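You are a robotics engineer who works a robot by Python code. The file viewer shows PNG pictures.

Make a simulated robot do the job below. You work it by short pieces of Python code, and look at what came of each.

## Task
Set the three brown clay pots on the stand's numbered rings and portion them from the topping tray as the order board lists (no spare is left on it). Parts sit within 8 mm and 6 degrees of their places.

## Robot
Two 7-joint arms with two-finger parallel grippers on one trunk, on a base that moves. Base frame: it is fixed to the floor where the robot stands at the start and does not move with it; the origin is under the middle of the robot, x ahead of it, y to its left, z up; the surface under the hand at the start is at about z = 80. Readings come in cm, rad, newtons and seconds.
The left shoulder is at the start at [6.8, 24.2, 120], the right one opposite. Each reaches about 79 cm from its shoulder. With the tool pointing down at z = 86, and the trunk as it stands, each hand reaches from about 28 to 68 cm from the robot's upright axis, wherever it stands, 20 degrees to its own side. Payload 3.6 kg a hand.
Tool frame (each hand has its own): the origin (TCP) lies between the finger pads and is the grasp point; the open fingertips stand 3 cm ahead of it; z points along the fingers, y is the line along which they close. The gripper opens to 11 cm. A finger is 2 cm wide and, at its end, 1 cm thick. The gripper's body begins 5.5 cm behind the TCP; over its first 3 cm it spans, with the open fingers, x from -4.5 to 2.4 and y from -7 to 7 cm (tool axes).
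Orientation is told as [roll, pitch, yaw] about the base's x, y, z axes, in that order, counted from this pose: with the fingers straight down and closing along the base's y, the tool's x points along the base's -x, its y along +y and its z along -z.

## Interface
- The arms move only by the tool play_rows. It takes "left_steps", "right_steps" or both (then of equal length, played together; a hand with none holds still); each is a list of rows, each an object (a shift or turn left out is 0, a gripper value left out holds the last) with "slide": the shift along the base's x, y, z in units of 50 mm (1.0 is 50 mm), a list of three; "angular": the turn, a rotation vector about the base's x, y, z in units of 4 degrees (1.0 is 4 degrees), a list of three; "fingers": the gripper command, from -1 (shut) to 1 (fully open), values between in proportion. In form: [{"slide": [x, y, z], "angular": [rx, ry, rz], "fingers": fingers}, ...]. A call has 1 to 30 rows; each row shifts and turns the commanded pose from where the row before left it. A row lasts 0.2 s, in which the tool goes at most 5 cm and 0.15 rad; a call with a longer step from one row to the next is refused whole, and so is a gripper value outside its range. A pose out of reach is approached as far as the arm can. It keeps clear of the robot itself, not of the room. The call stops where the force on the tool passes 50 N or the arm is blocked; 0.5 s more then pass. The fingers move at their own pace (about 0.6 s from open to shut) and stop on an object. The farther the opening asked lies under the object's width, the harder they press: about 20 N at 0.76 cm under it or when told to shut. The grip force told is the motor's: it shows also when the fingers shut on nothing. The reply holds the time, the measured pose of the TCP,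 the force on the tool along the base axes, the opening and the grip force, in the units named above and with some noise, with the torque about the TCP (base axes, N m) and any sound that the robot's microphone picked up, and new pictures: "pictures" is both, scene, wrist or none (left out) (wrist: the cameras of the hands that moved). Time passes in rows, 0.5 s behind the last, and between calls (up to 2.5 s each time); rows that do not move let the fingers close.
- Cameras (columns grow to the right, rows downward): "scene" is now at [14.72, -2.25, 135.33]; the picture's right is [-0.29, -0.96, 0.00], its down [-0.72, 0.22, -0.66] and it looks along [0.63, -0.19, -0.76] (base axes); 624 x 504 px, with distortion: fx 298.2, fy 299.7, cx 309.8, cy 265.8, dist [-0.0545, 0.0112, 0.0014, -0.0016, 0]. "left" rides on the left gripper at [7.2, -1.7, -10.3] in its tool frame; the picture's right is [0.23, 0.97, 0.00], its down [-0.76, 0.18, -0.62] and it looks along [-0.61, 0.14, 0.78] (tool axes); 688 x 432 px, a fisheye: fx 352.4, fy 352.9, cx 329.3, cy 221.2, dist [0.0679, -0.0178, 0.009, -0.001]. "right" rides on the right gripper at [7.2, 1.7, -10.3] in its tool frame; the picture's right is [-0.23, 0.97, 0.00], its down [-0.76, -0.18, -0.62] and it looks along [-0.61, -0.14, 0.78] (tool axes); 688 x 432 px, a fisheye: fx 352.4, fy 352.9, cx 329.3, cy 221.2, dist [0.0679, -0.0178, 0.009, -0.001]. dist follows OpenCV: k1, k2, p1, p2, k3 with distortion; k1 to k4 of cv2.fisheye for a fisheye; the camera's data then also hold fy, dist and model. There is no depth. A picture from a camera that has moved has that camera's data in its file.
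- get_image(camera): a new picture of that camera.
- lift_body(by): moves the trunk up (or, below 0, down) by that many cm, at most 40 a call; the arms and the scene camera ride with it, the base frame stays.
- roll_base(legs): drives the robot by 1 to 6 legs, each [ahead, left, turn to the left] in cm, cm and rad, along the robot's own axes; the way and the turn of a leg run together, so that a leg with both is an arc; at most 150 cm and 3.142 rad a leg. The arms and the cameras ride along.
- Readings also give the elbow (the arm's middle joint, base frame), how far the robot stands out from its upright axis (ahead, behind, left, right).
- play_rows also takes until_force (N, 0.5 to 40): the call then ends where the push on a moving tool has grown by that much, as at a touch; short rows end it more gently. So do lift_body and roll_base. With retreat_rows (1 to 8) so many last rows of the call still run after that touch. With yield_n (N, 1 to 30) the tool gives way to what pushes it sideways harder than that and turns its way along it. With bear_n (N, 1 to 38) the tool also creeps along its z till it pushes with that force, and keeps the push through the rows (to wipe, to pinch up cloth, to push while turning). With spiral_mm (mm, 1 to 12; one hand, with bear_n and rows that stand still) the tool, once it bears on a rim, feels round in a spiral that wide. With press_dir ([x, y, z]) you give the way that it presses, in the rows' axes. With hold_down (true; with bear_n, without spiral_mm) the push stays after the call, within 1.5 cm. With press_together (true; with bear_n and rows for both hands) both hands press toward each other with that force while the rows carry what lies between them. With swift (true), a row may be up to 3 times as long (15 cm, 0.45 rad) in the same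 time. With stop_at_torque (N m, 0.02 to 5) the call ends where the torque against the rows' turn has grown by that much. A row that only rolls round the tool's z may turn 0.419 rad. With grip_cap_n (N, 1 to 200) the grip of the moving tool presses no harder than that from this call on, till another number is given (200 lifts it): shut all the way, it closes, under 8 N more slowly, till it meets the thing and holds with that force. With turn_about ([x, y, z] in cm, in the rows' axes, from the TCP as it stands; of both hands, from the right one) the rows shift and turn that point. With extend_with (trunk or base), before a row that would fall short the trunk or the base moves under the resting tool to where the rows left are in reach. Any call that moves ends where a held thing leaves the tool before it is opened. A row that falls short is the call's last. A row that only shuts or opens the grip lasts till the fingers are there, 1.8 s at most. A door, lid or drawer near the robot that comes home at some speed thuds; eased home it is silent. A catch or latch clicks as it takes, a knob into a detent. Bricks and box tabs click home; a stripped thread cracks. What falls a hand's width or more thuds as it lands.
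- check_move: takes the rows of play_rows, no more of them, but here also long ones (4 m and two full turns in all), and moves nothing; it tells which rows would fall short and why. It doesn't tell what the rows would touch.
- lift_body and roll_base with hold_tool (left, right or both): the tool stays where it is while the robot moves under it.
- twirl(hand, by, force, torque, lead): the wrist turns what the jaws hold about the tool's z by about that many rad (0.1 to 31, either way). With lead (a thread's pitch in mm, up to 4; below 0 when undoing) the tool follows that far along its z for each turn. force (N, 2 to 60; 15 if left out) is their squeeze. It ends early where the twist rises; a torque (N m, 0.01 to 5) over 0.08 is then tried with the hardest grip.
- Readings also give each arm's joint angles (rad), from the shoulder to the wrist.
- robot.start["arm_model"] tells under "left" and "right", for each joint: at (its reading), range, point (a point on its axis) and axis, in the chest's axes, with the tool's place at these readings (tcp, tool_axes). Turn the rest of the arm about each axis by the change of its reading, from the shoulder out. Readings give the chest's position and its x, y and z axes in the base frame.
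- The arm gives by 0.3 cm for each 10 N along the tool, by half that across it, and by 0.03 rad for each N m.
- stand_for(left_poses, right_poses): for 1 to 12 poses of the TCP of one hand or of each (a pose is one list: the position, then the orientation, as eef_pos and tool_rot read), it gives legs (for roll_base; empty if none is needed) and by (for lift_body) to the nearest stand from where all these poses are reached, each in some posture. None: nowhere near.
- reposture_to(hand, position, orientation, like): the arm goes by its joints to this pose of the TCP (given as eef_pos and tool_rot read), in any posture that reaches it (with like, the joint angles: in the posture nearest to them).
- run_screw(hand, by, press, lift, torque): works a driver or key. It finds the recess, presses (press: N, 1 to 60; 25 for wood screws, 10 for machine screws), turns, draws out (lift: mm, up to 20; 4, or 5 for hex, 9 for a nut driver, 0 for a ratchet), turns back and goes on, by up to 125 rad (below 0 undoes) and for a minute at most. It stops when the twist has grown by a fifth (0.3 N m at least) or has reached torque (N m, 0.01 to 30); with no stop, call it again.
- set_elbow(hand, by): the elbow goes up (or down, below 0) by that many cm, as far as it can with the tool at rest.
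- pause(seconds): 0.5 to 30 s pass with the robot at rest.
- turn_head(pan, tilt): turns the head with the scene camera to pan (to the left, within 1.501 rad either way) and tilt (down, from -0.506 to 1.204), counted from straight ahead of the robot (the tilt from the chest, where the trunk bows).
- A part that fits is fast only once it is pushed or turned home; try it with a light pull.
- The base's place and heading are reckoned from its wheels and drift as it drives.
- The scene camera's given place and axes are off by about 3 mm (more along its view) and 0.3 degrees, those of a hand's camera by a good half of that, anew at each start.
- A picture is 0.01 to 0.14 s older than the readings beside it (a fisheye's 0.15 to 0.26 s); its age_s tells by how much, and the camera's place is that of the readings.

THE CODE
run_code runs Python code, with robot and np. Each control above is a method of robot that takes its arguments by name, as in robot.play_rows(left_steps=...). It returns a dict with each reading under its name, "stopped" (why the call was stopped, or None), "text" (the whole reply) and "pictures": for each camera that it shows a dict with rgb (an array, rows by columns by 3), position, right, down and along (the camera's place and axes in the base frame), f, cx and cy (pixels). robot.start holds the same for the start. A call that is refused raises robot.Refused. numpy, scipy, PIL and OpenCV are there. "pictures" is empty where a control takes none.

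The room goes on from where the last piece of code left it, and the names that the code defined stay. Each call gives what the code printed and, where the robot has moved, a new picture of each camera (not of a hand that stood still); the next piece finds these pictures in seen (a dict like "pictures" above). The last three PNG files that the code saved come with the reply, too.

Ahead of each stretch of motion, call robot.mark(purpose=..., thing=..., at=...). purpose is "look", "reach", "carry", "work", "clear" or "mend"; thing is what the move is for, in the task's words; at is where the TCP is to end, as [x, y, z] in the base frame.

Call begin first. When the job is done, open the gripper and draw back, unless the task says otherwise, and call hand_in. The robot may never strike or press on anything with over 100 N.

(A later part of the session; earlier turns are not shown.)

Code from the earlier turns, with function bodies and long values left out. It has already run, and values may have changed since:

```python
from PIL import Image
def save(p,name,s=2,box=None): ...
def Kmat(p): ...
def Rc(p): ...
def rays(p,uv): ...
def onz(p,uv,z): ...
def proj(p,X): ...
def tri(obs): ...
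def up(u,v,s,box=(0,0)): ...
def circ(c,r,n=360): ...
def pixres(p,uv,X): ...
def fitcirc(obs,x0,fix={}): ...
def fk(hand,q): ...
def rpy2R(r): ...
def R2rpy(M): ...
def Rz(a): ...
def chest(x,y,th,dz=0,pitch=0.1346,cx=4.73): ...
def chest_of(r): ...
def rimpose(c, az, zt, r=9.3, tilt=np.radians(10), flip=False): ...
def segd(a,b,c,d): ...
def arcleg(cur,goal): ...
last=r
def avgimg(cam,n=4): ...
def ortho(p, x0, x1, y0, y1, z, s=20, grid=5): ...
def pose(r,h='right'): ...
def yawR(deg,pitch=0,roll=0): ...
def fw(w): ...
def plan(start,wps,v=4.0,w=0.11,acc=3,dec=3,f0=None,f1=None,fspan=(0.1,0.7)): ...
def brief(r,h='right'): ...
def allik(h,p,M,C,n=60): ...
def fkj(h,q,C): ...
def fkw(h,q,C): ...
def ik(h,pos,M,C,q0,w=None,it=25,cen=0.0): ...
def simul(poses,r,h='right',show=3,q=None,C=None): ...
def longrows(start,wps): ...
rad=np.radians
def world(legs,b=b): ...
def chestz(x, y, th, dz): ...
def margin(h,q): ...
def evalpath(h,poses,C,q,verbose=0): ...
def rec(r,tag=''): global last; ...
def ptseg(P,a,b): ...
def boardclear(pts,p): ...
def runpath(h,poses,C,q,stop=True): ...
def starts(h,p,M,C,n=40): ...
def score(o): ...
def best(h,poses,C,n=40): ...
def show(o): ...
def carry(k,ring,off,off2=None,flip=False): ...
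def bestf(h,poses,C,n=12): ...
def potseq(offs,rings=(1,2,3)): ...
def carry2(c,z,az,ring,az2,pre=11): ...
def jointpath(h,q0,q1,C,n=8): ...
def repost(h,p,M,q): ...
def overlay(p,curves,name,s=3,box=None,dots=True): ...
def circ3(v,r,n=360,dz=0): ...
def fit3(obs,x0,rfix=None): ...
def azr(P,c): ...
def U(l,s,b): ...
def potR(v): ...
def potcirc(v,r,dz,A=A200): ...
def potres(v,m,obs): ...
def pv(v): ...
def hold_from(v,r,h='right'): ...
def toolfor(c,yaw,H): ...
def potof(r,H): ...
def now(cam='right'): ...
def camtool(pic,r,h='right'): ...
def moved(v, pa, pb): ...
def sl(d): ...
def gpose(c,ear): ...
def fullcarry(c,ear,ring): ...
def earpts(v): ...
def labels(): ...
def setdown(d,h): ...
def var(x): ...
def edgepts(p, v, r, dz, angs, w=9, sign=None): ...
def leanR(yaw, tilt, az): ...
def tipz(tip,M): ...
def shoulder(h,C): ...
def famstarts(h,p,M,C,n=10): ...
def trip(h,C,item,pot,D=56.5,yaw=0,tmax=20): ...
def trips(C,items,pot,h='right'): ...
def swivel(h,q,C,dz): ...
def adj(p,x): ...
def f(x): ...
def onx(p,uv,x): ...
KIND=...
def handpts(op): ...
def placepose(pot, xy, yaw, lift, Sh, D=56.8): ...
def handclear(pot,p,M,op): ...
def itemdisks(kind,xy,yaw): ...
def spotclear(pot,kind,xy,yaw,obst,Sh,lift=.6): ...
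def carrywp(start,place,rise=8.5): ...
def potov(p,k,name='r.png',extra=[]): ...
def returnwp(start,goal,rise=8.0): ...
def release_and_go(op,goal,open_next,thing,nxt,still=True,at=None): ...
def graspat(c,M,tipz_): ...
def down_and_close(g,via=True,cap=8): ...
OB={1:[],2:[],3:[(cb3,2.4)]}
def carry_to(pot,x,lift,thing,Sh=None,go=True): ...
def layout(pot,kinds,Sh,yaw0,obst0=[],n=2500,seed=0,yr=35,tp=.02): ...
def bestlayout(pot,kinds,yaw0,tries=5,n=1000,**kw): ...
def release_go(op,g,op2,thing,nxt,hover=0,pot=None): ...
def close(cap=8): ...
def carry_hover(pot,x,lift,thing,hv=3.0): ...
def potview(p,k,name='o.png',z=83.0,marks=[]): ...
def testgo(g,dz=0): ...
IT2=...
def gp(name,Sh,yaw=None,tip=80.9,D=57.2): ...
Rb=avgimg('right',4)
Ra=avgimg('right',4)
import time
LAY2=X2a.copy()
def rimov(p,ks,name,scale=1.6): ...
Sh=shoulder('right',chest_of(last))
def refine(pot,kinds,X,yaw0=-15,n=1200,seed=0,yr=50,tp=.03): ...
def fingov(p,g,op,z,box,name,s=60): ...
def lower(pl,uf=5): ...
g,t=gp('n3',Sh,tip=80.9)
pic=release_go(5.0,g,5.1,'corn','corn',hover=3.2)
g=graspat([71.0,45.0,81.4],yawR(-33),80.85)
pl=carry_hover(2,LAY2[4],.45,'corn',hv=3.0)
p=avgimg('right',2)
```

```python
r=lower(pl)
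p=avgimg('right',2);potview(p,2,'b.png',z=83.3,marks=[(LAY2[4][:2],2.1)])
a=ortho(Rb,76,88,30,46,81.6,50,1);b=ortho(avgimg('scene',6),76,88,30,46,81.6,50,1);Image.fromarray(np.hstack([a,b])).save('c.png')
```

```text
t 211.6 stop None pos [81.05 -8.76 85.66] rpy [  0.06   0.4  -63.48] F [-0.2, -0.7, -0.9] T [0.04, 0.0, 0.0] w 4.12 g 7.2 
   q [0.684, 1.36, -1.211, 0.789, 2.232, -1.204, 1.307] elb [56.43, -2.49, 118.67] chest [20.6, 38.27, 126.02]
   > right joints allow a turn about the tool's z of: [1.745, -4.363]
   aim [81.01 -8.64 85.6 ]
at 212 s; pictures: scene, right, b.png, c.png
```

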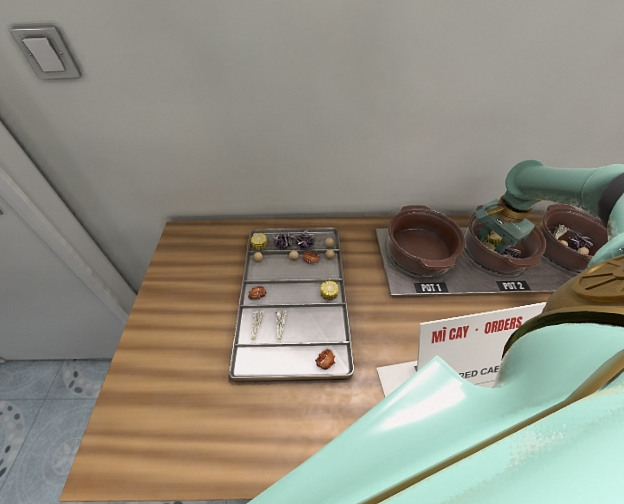

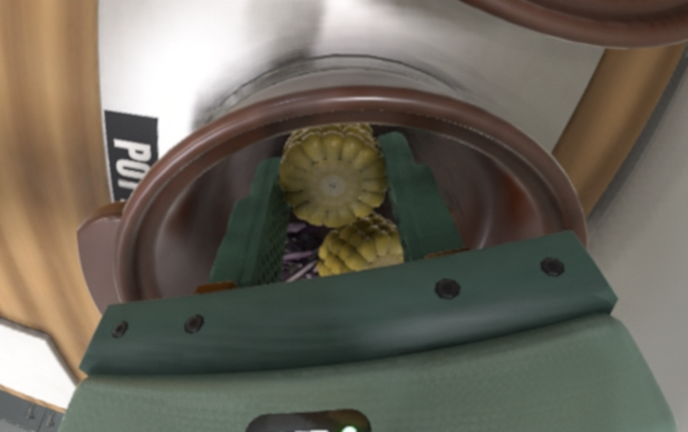

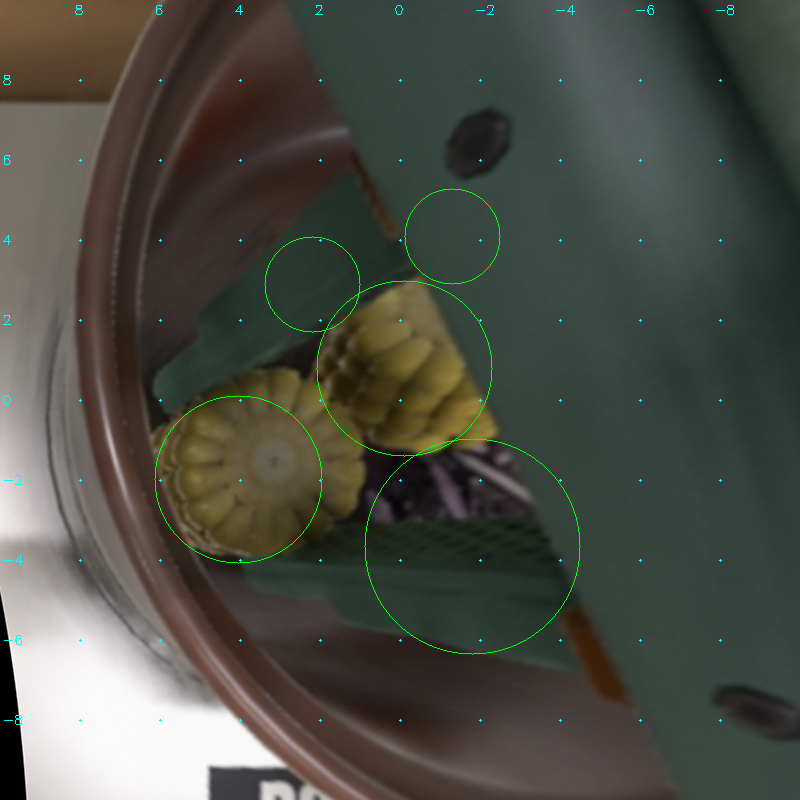

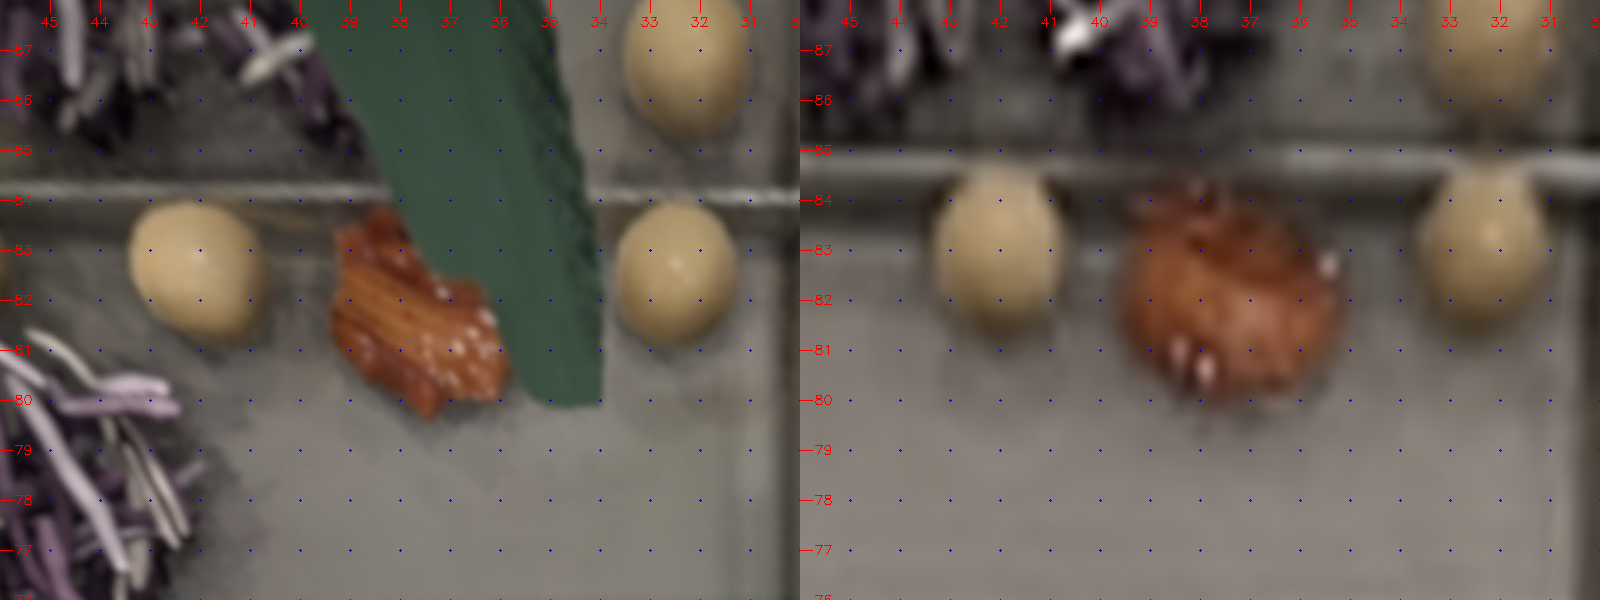

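```python
IT2['kD']=(81.45,37.4,28)
g,t=gp('kD',Sh,tip=80.8);print(g[0],t)
pic=release_go(4.9,g,4.8,'corn','kimchi',hover=3.2)
potview(pic,2,'a.png',z=83.3)
p=avgimg('right',3);fingov(p,g,4.8,81.3,(76,88,30,46),'b.png')
```

```text
[81.45 37.4  83.8 ] 0
rows 20 sc 0.53 m 0.63 cl 10.3 dq 0.13 q0 [ 0.69  1.36 -1.21  0.79  2.23 -1.21  1.31] q1 [ 0.99  0.64 -1.1   1.06  1.58 -1.61  0.91] every row is in reach
t 216.9 stop None pos [81.62 37.45 86.93] rpy [ 0.4   0.17 27.96] F [-0.3, 0.4, 0.3] T [0.0, 0.0, 0.01] w 4.89 g 0.2 
   q [1.054, 0.693, -1.143, 1.15, 1.662, -1.676, 0.984] elb [63.65, 15.79, 112.27] chest [20.59, 38.49, 125.99]
   > right joints allow a turn about the tool's z of: [1.92, -3.84]
   aim [81.45 37.4  87.  ]
at 217 s; pictures: scene, right, a.png, b.png
```

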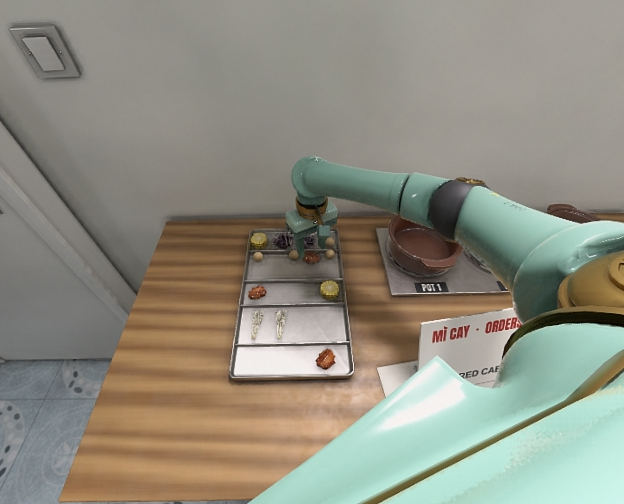

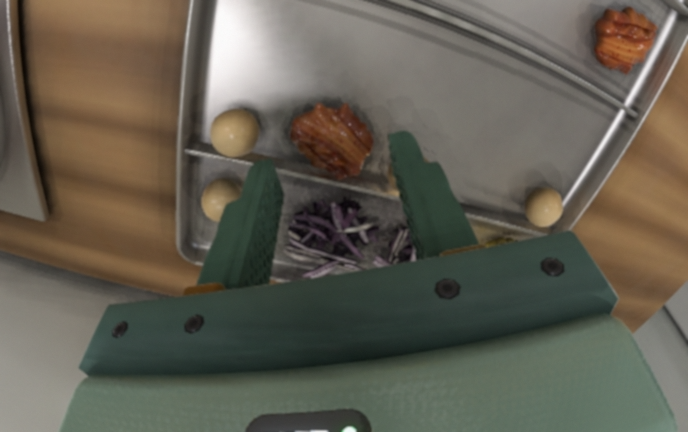

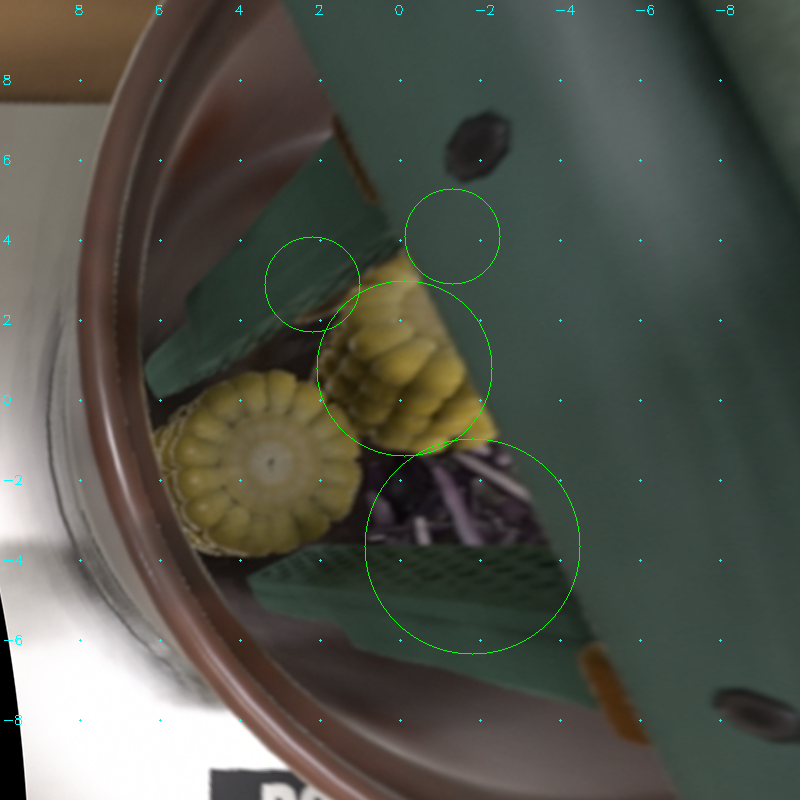

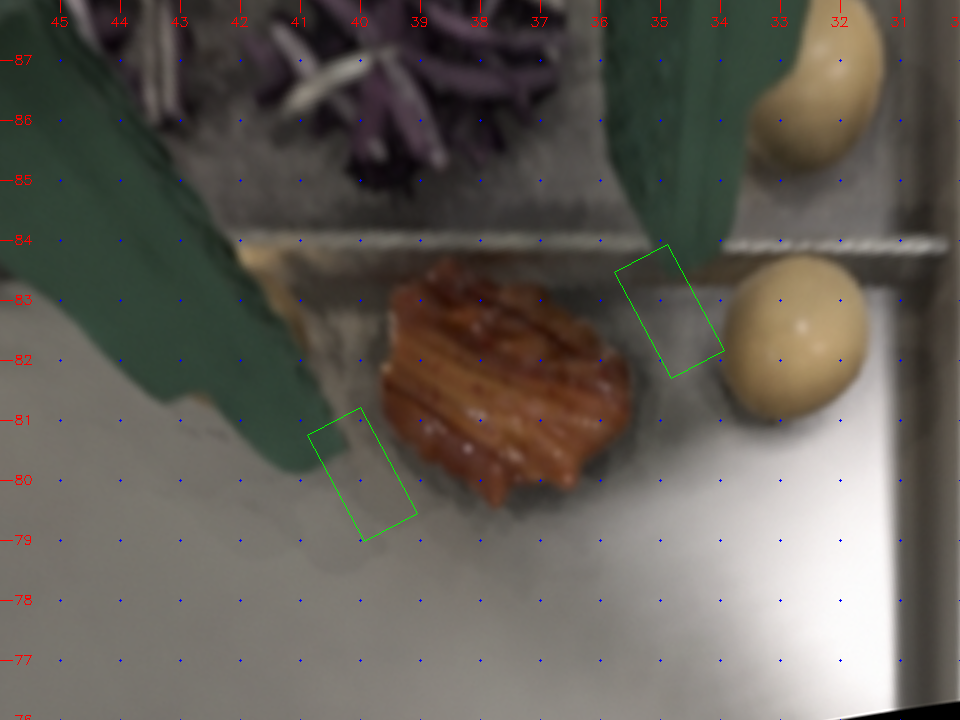

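```python
g=graspat([81.2,37.4,81.2],yawR(28),80.8)
rows,ps=plan(pose(last),[(g[0]+[0,0,1.8],g[1]),g],v=1.6,acc=2,dec=3,f0=fw(4.5),f1=fw(4.5))
r=rec(robot.play_rows(right_steps=rows),'down');brief(r);close()
p=avgimg('right',2);save(p,'a.png',1.5)
```

```text
t 218.0 stop None pos [80.97 37.53 83.9 ] rpy [ 0.11 -0.34 27.79] F [0.5, 0.0, 0.2] T [0.03, -0.01, -0.03] w 4.48 g 0.0 
   q [1.005, 0.663, -1.147, 1.101, 1.593, -1.588, 0.937] elb [62.77, 16.57, 110.82] chest [20.59, 38.51, 125.99]
   > right joints allow a turn about the tool's z of: [1.92, -3.84]
t 218.8 stop None pos [80.94 37.58 83.95] rpy [ 0.11 -0.34 27.79] F [-0.2, -0.1, 0.2] T [-0.01, -0.03, -0.01] w 3.72 g 6.4 
   q [1.007, 0.663, -1.147, 1.101, 1.593, -1.59, 0.939] elb [62.77, 16.57, 110.82] chest [20.57, 38.5, 125.99]
   > right joints allow a turn about the tool's z of: [1.92, -3.84]
at 219 s; pictures: scene, right, a.png
```

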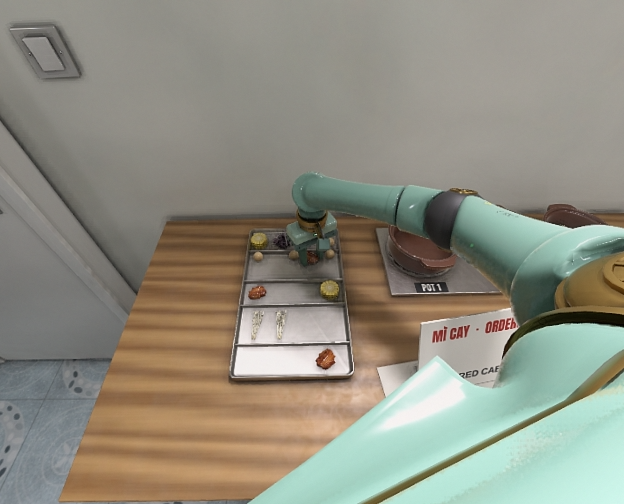

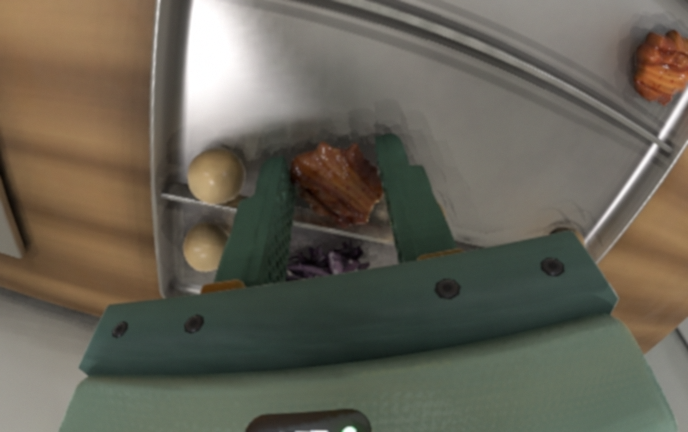

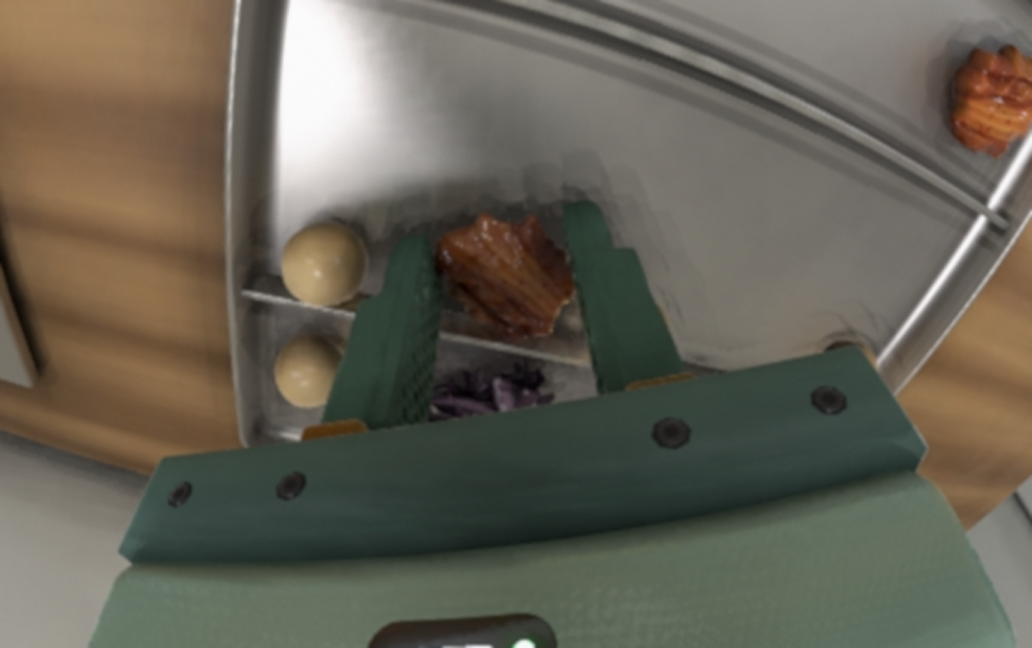

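```python
KIND['k'].update(r=1.85,l=0.2,op=4.4)
OB[2].append((np.array([-2.0,3.95]),2.12))
Xk=refine(2,'k',LAY2[5:],n=600,yr=55)[0]
u=np.array([np.cos(rad(Xk[2])),np.sin(rad(Xk[2]))]);Xk2=Xk.copy();Xk2[:2]-=.35*u
pl=carry_hover(2,Xk2,.8,'kimchi',hv=3.0)
p=avgimg('right',2);potview(p,2,'b.png',z=83.3,marks=[(Xk[:2],1.9)])
```

```text
[[  1.24  -4.85 -70.     0.37  20.  ]]
lean 20 rows 22 sc 0.56 m 0.75 cl 10.5 dq 0.20 q0 [ 1.01  0.66 -1.15  1.1   1.59 -1.59  0.94] q1 [ 0.69  1.42 -1.42  0.78  2.1  -0.71  1.3 ] every row is in reach
t 223.7 stop None pos [ 82.47 -16.21  88.94] rpy [ 10.94 -16.84 -71.39] F [-0.1, 0.3, -1.5] T [0.02, 0.0, 0.03] w 3.59 g 8.0 
   q [0.653, 1.543, -1.347, 0.976, 1.976, -0.742, 1.445] elb [54.07, -5.61, 123.07] chest [20.58, 38.48, 125.99]
   > right joints allow a turn about the tool's z of: [1.571, -4.363]
at 224 s; pictures: scene, right, b.png
```

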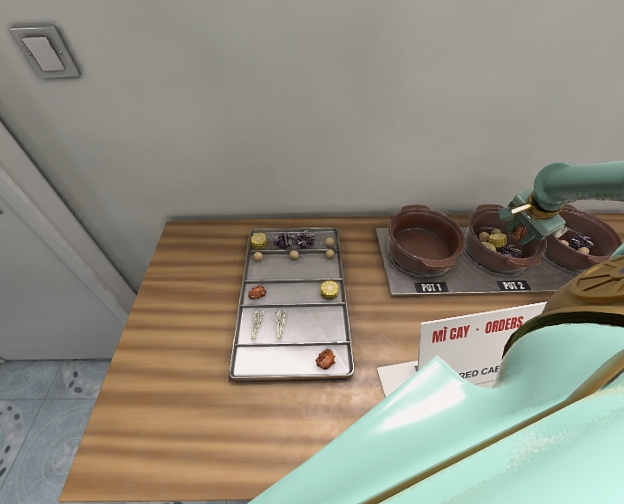

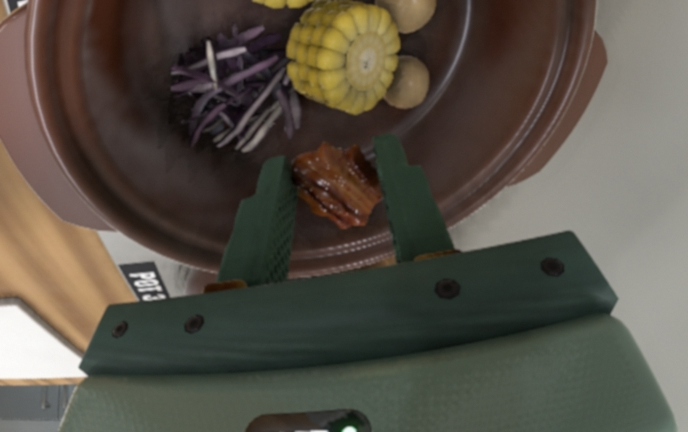

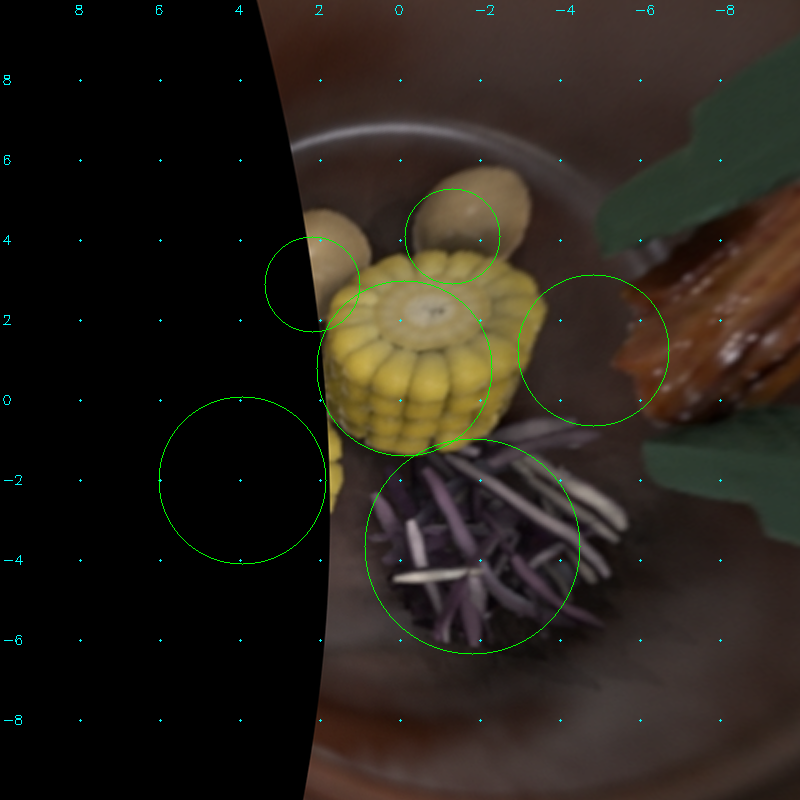

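```python
r=lower(pl)
p=avgimg('right',2);save(p,'a.png',1.5)
```

```text
t 225.2 stop None pos [ 83.31 -16.44  85.88] rpy [ 11.34 -16.44 -71.79] F [0.2, 0.2, 0.6] T [0.0, 0.01, 0.0] w 3.59 g 7.4 
   q [0.625, 1.429, -1.339, 0.806, 2.065, -0.716, 1.318] elb [55.3, -4.32, 120.01] chest [20.6, 38.48, 125.99]
   > right joints allow a turn about the tool's z of: [1.745, -4.363]
   aim [ 83.3  -16.58  86.11]
at 225 s; pictures: scene, right, a.png
```

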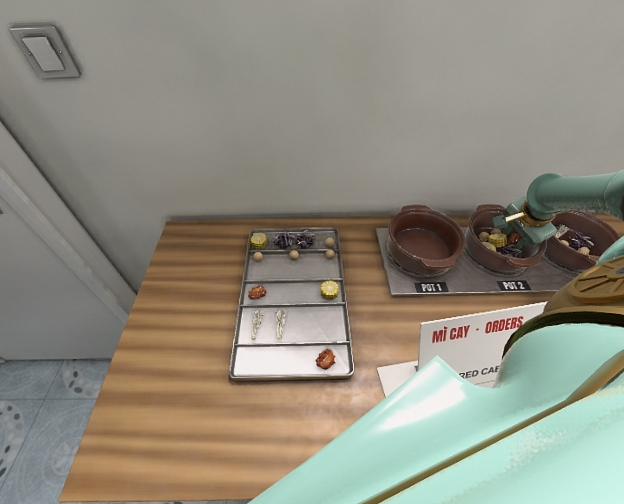

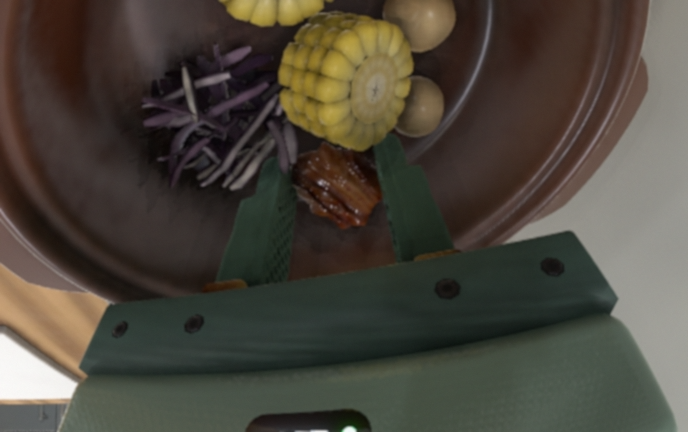

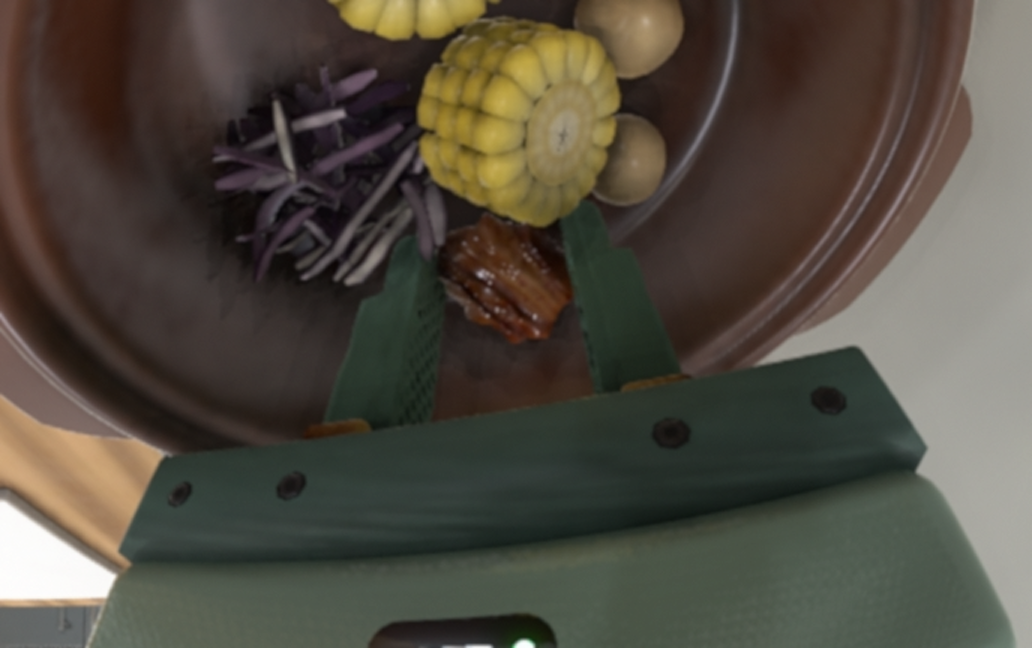

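```python
ST4=avgimg('scene',8)
a=ortho(Ra,82,94,29,54,81.6,40,1);b=ortho(ST4,82,94,29,54,81.6,40,1);c=ortho(Rb,82,94,29,54,81.6,40,1)
im=np.vstack([a,c,b]);im=(255*(im/255.)**.65).astype(np.uint8);Image.fromarray(im).save('a.png')
```

```text
at 225 s; pictures: a.png
```

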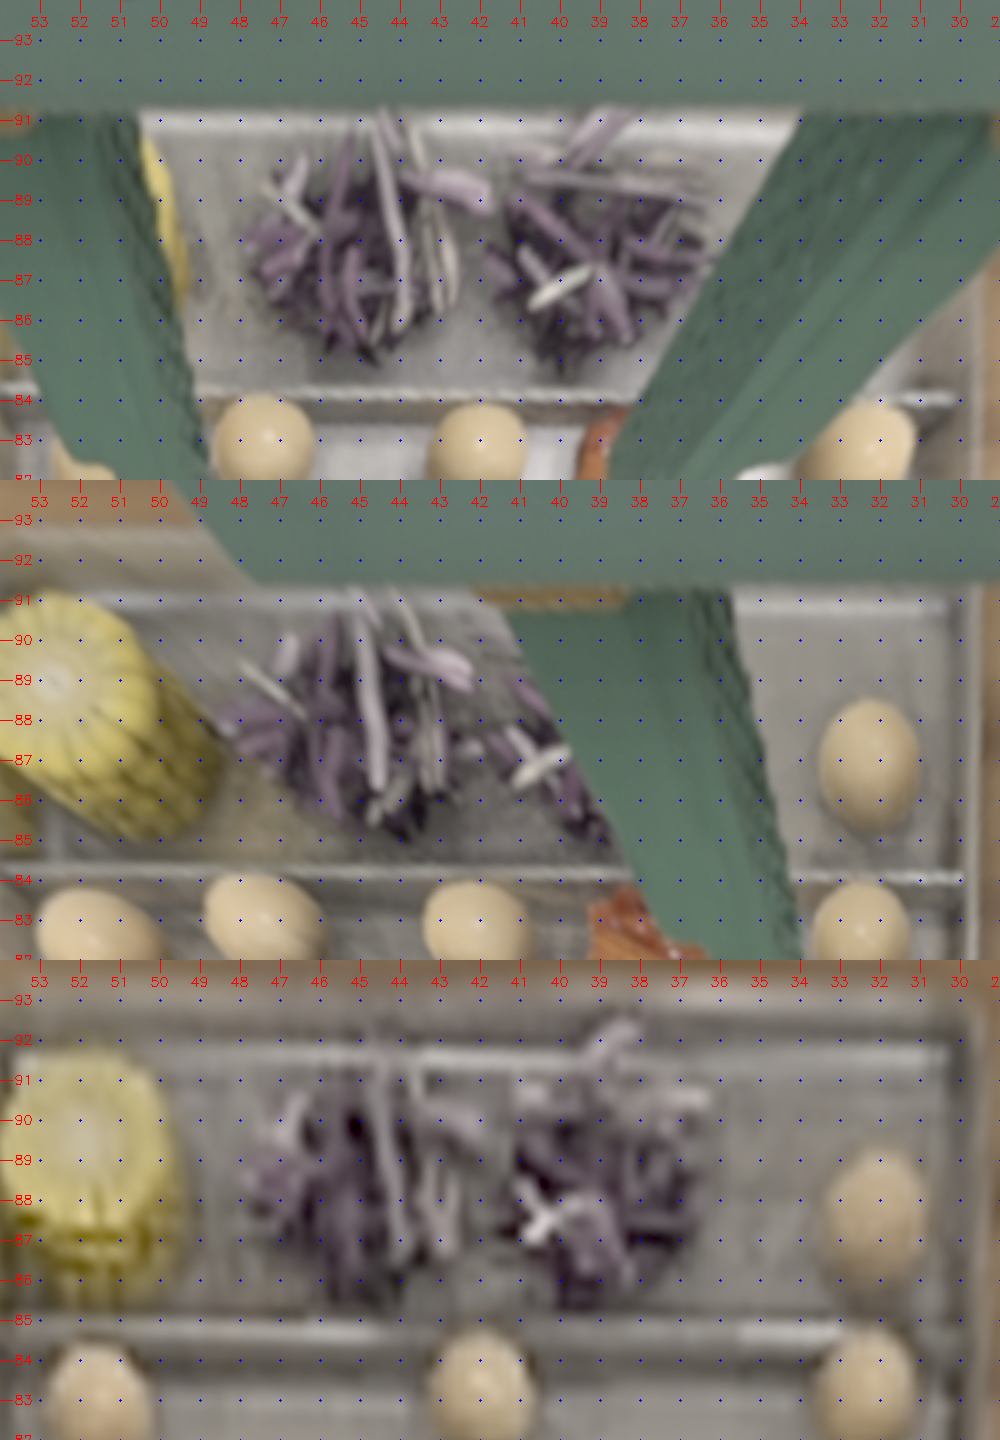

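```python
M=leanR(-35,8,10);g=graspat([87.45,39.1,81.4],M,81.05);Sh=shoulder('right',chest_of(last));print(np.linalg.norm(g[0]-19*M[:,2]-Sh))
pic=release_go(4.3,g,5.4,'kimchi','red cabbage',hover=3.6)
save(pic,'a.png',1.5)
p=avgimg('right',3);im=fingov(p,g,5.4,81.4,(81,94,32,49),None);Image.fromarray((255*(im/255.)**.7).astype(np.uint8)).save('b.png')
```

```text
57.65387951704338
rows 17 sc 0.60 m 0.75 cl 10.8 dq 0.20 q0 [ 0.63  1.42 -1.34  0.78  2.07 -0.72  1.31] q1 [ 1.05  0.51 -1.04  0.79  1.4  -1.45  1.82] every row is in reach
t 229.8 stop None pos [86.84 38.94 87.61] rpy [  5.84  -5.5  -35.35] F [0.6, 1.2, -0.3] T [0.03, -0.01, -0.03] w 5.35 g 0.1 
   q [1.091, 0.597, -1.098, 0.948, 1.487, -1.541, 1.93] elb [63.29, 19.06, 112.68] chest [20.6, 38.35, 126.39]
   > right joints allow a turn about the tool's z of: [1.047, -4.887]
   aim [86.59 38.95 87.59]
at 230 s; pictures: scene, right, a.png, b.png
```

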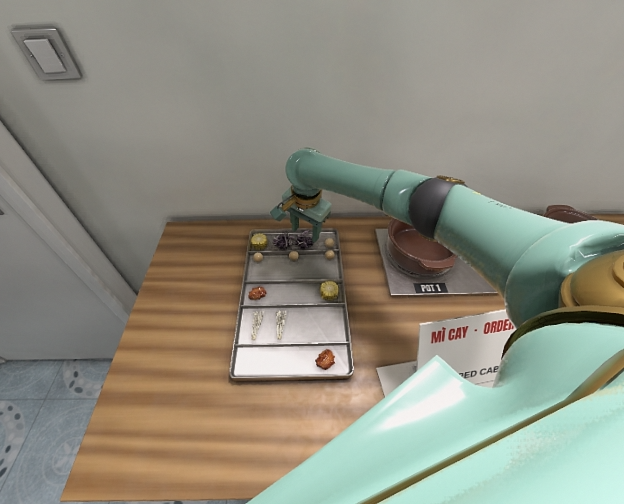

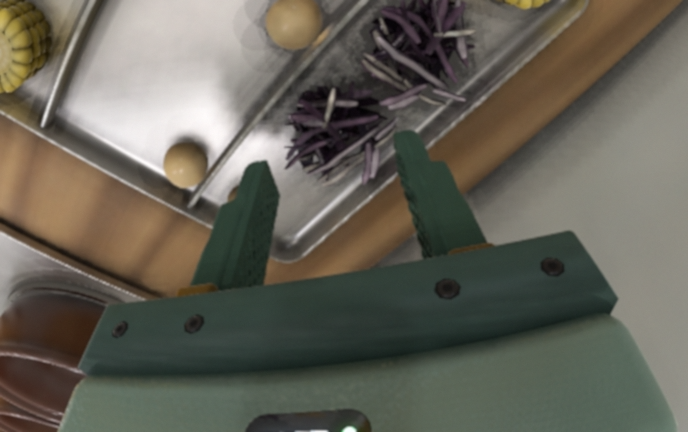

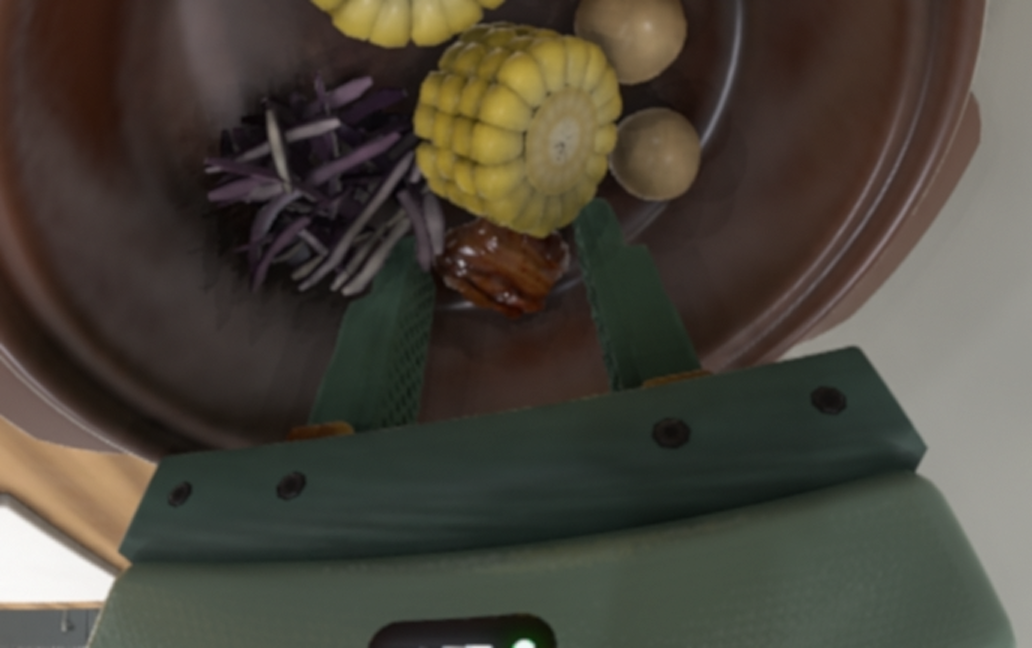

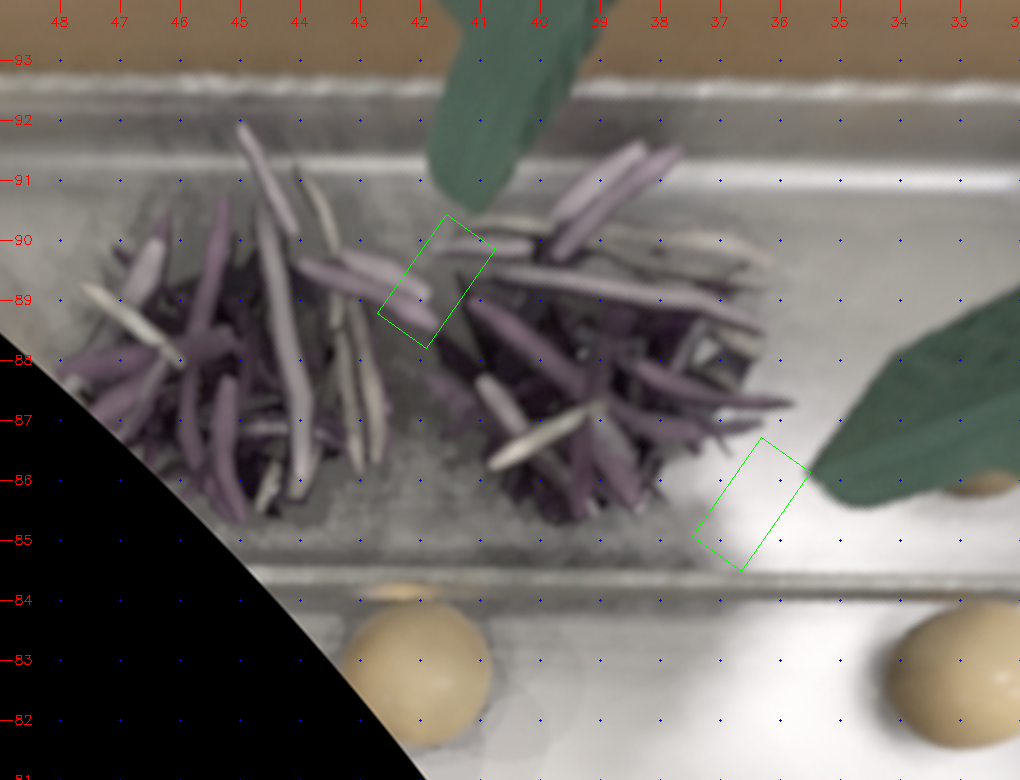

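```python
g=graspat([87.85,39.0,81.4],M,81.05)
rows,ps=plan(pose(last),[(g[0]-g[1][:,2]*2.2,g[1]),g],v=1.5,acc=2,dec=2)
r=rec(robot.play_rows(right_steps=rows,until_force=5),'down');brief(r);print(g[0]);close()
p=avgimg('right',2);save(p,'a.png',1.5)
```

```text
t 231.8 stop stopped in row 4 (right hand): the force on the tool changed by as much as was asked; the commanded pose now lies on the row's line, as far along as the tool got pos [87.33 38.84 85.  ] rpy [  5.44  -5.73 -35.18] F [0.1, 0.2, 0.0] T [0.02, 0.02, 0.0] w 5.35 g 0.3 
   q [1.082, 0.525, -1.093, 0.792, 1.44, -1.456, 1.827] elb [62.87, 20.94, 111.71] chest [20.56, 38.35, 126.39]
   > right joints allow a turn about the tool's z of: [1.222, -4.712]
   > stopped in row 4 (right hand): the force on the tool changed by as much as was asked; the commanded pose now lies on the row's line, as far along as the tool got
[87.49 38.94 84.02]
NOT CLOSED
at 232 s; pictures: scene, right, a.png
```

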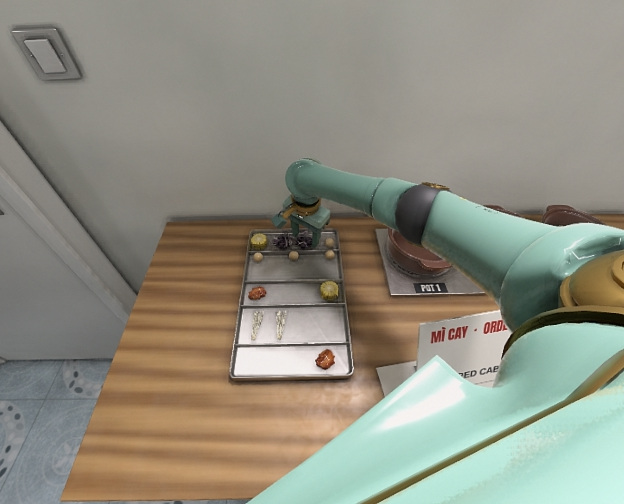

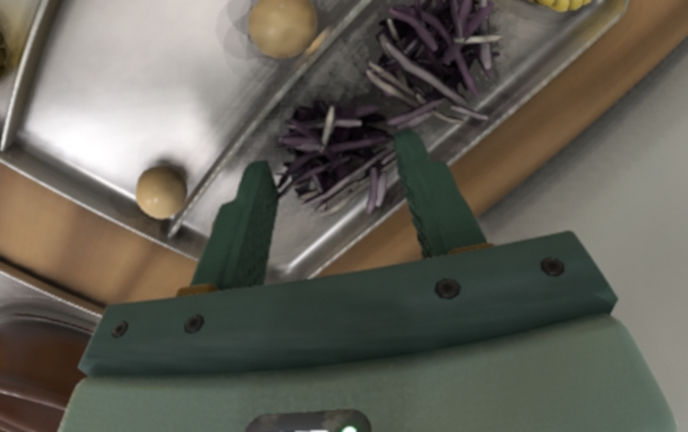

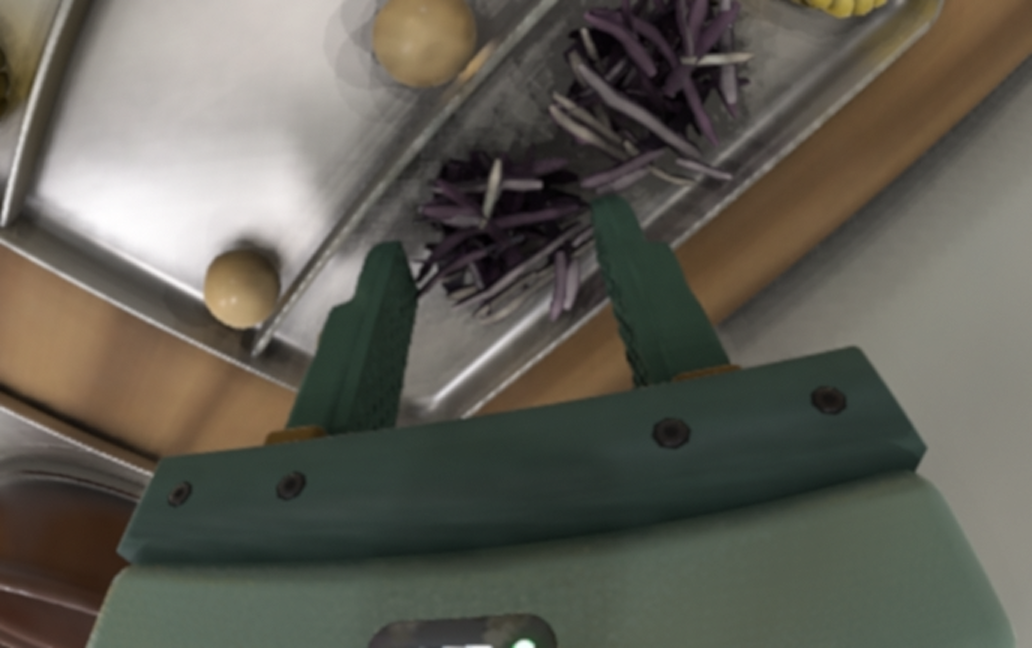

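```python
p_,M_=pose(last);ydir=M_[:,1].copy();ydir[2]=0
g=(g[0]+.25*ydir+[0,0,.05],g[1])
rows=[{'slide':[float(a) for a in (.3*ydir+[.05,0,.1])/5],'fingers':fw(5.9)}]
rows+=plan((p_+.3*ydir+[.05,0,.1],M_),[(g[0],M_)],v=.6,acc=1,dec=1)[0]
r=rec(robot.play_rows(right_steps=rows,until_force=5),'down');brief(r);print(g[0]);close()
p=avgimg('right',2);save(p,'a.png',1.5)
```

```text
t 232.9 stop None pos [87.44 39.29 84.17] rpy [  5.39  -5.73 -35.12] F [0.6, -0.1, 0.2] T [0.0, -0.02, 0.0] w 5.82 g 0.1 
   q [1.084, 0.485, -1.093, 0.717, 1.424, -1.421, 1.784] elb [62.83, 22.06, 111.67] chest [20.6, 38.37, 126.39]
   > right joints allow a turn about the tool's z of: [1.222, -4.712]
[87.63 39.14 84.07]
t 234.0 stop None pos [87.44 39.29 84.16] rpy [  5.33  -5.79 -35.18] F [0.5, -0.1, 0.0] T [0.02, 0.01, -0.02] w 4.65 g 6.3 
   q [1.086, 0.483, -1.091, 0.714, 1.424, -1.422, 1.782] elb [62.67, 22.24, 111.84] chest [20.59, 38.34, 126.39]
   > right joints allow a turn about the tool's z of: [1.222, -4.712]
at 234 s; pictures: scene, right, a.png
```

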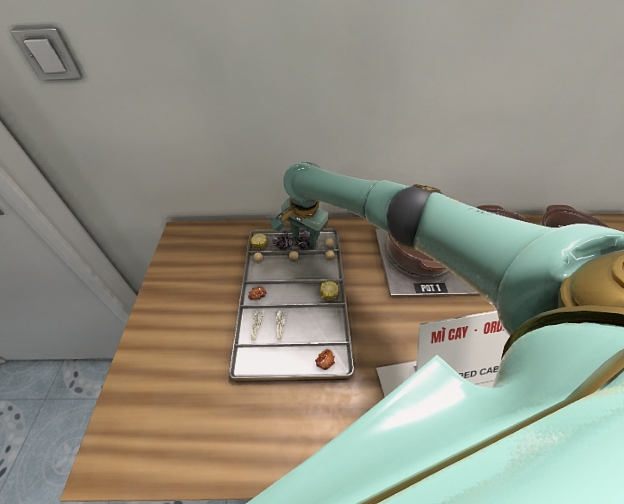

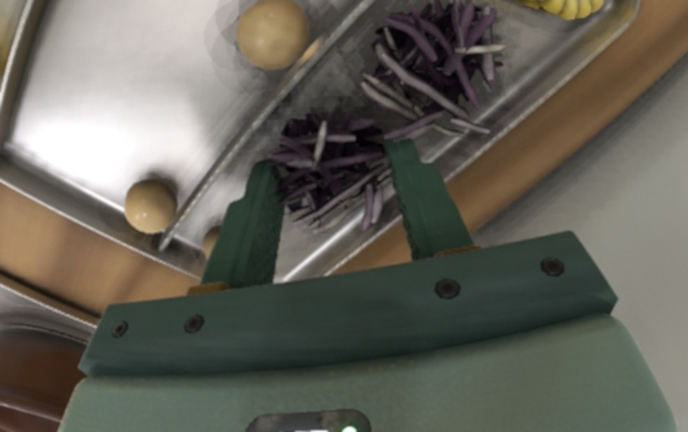

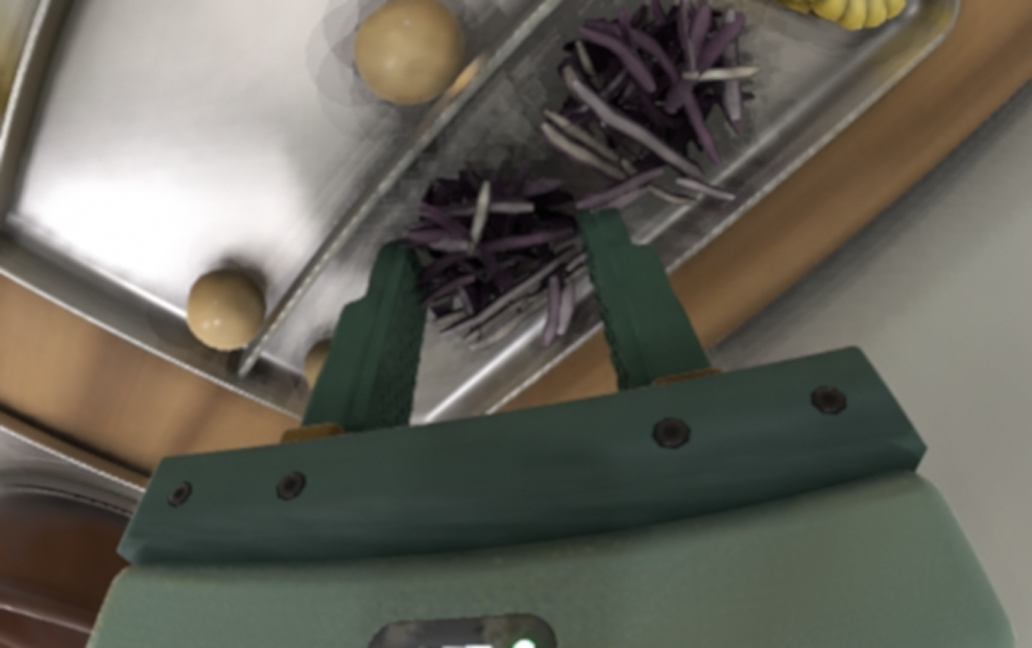

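```python
KIND['c'].update(r=2.5,op=5.5);KIND['k'].update(r=1.85,l=.2,op=4.3);KIND['n'].update(r=2.15,op=4.9)
t0=time.time()
X1,cs=bestlayout(1,'cfffnek',10,tries=5,n=3000,yr=65,tp=.03);print(time.time()-t0)
```

```text
[[  4.7    1.56  16.35   0.15   0.  ]
 [  0.91  -3.83   0.53   0.34   0.  ]
 [ -1.92  -0.66 -14.22   1.34   0.  ]
 [ -4.7    1.06 -12.82   1.01   0.  ]
 [  1.16  -0.82  -5.51  -0.1    0.  ]
 [ -1.45   3.84  -8.93   0.49   0.  ]
 [ -3.18  -3.88  47.84   0.45   0.  ]]
40.349050521850586
at 234 s; pictures: none, as the robot has not moved
```

```python
from scipy.optimize import minimize
def clear2d(kinds,X,ob0):
    ob=list(ob0);out=[]
    for k,x in zip(kinds,X):
        K=KIND[k];a=x[2];u=np.array([np.cos(a),np.sin(a)]);v=np.array([-u[1],u[0]]);c=[]
        D=[x[:2]+u*s for s in ([0] if K['l']<.5 else [-K['l'],0,K['l']])];rs=[K['r']] if K['l']<.5 else [.65,.9,1.2]
        for d,r_ in zip(D,rs): c.append(7.3-np.hypot(*d)-r_+.15)
        o2=K['op']/2
        for su in(-1,1):
            for sv in(-1,1): c.append(7.3-np.hypot(*(x[:2]+su*1.05*u+sv*(o2+1.25)*v)))
        if ob:
            O=np.array([o[0] for o in ob]);Ro=np.array([o[1] for o in ob]);E=O-x[:2];eu=np.abs(E@u);ev=np.abs(E@v)
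            du=eu-1;dv=np.abs(ev-o2-.55)-.55
            c+=list(np.hypot(np.maximum(du,0),np.maximum(dv,0))+np.minimum(np.maximum(du,dv),0)-Ro+.15)
            for d,r_ in zip(D,rs): c+=list(np.hypot(*(O-d).T)-Ro-r_)
        out.append(np.array(c));ob+=list(zip(D,rs))
    return out
def opt2d(kinds,ob0,tries=30,seed=0,yr=(-55,75),X0=None):
    g=np.random.default_rng(seed);m=len(kinds);res=[]
    def f(x,b): 
        X=x.reshape(m,3);return np.log(np.sum(np.exp(-b*np.concatenate(clear2d(kinds,X,ob0)))))/b+.004*np.sum((X[:,2]-.1)**2)
    for i in range(tries):
        x=np.c_[g.uniform(-4,4,(m,2)),g.uniform(*rad(np.array(yr)),m)].ravel()
        if X0 is not None and i==0: x=np.c_[X0[:,:2],rad(X0[:,2])].ravel()
        for b in (2,8): x=minimize(f,x,args=(b,),method='L-BFGS-B',bounds=[(-7,7),(-7,7),tuple(rad(np.array(yr)))]*m,options=dict(maxiter=50)).x
        res.append((f(x,8),x))
    f0,x=min(res,key=lambda a:a[0]);X=x.reshape(m,3).copy();cs=[c.min() for c in clear2d(kinds,X,ob0)];X[:,2]=np.degrees(X[:,2]);print(kinds);print(np.c_[X,cs]);return X
t0=time.time();XA=opt2d('cfffnek',[],tries=20);print(time.time()-t0)
XB=opt2d('cnkefff',[],tries=15);print(time.time()-t0)
```

```text
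cfffnek
[[ -0.75   0.66  12.6    2.22]
 [  1.03   4.67  75.     0.64]
 [ -5.    -0.11   1.44   0.57]
 [ -3.28   4.   -50.3    0.42]
 [  4.46   1.3   14.44   0.43]
 [  2.36  -3.25  -9.29   0.37]
 [ -2.51  -4.19  59.97   0.42]]
39.33916616439819
cnkefff
[[  3.52   2.76  37.96   0.48]
 [  3.21  -2.35 -52.43   0.45]
 [ -0.95  -4.76  75.     0.33]
 [ -1.54  -0.46  59.76   0.39]
 [ -0.92   4.35 -55.     0.38]
 [ -3.64   2.22  -4.43   0.45]
 [ -4.96  -1.64  18.14   0.38]]
68.61527490615845
at 234 s; pictures: none, as the robot has not moved
```

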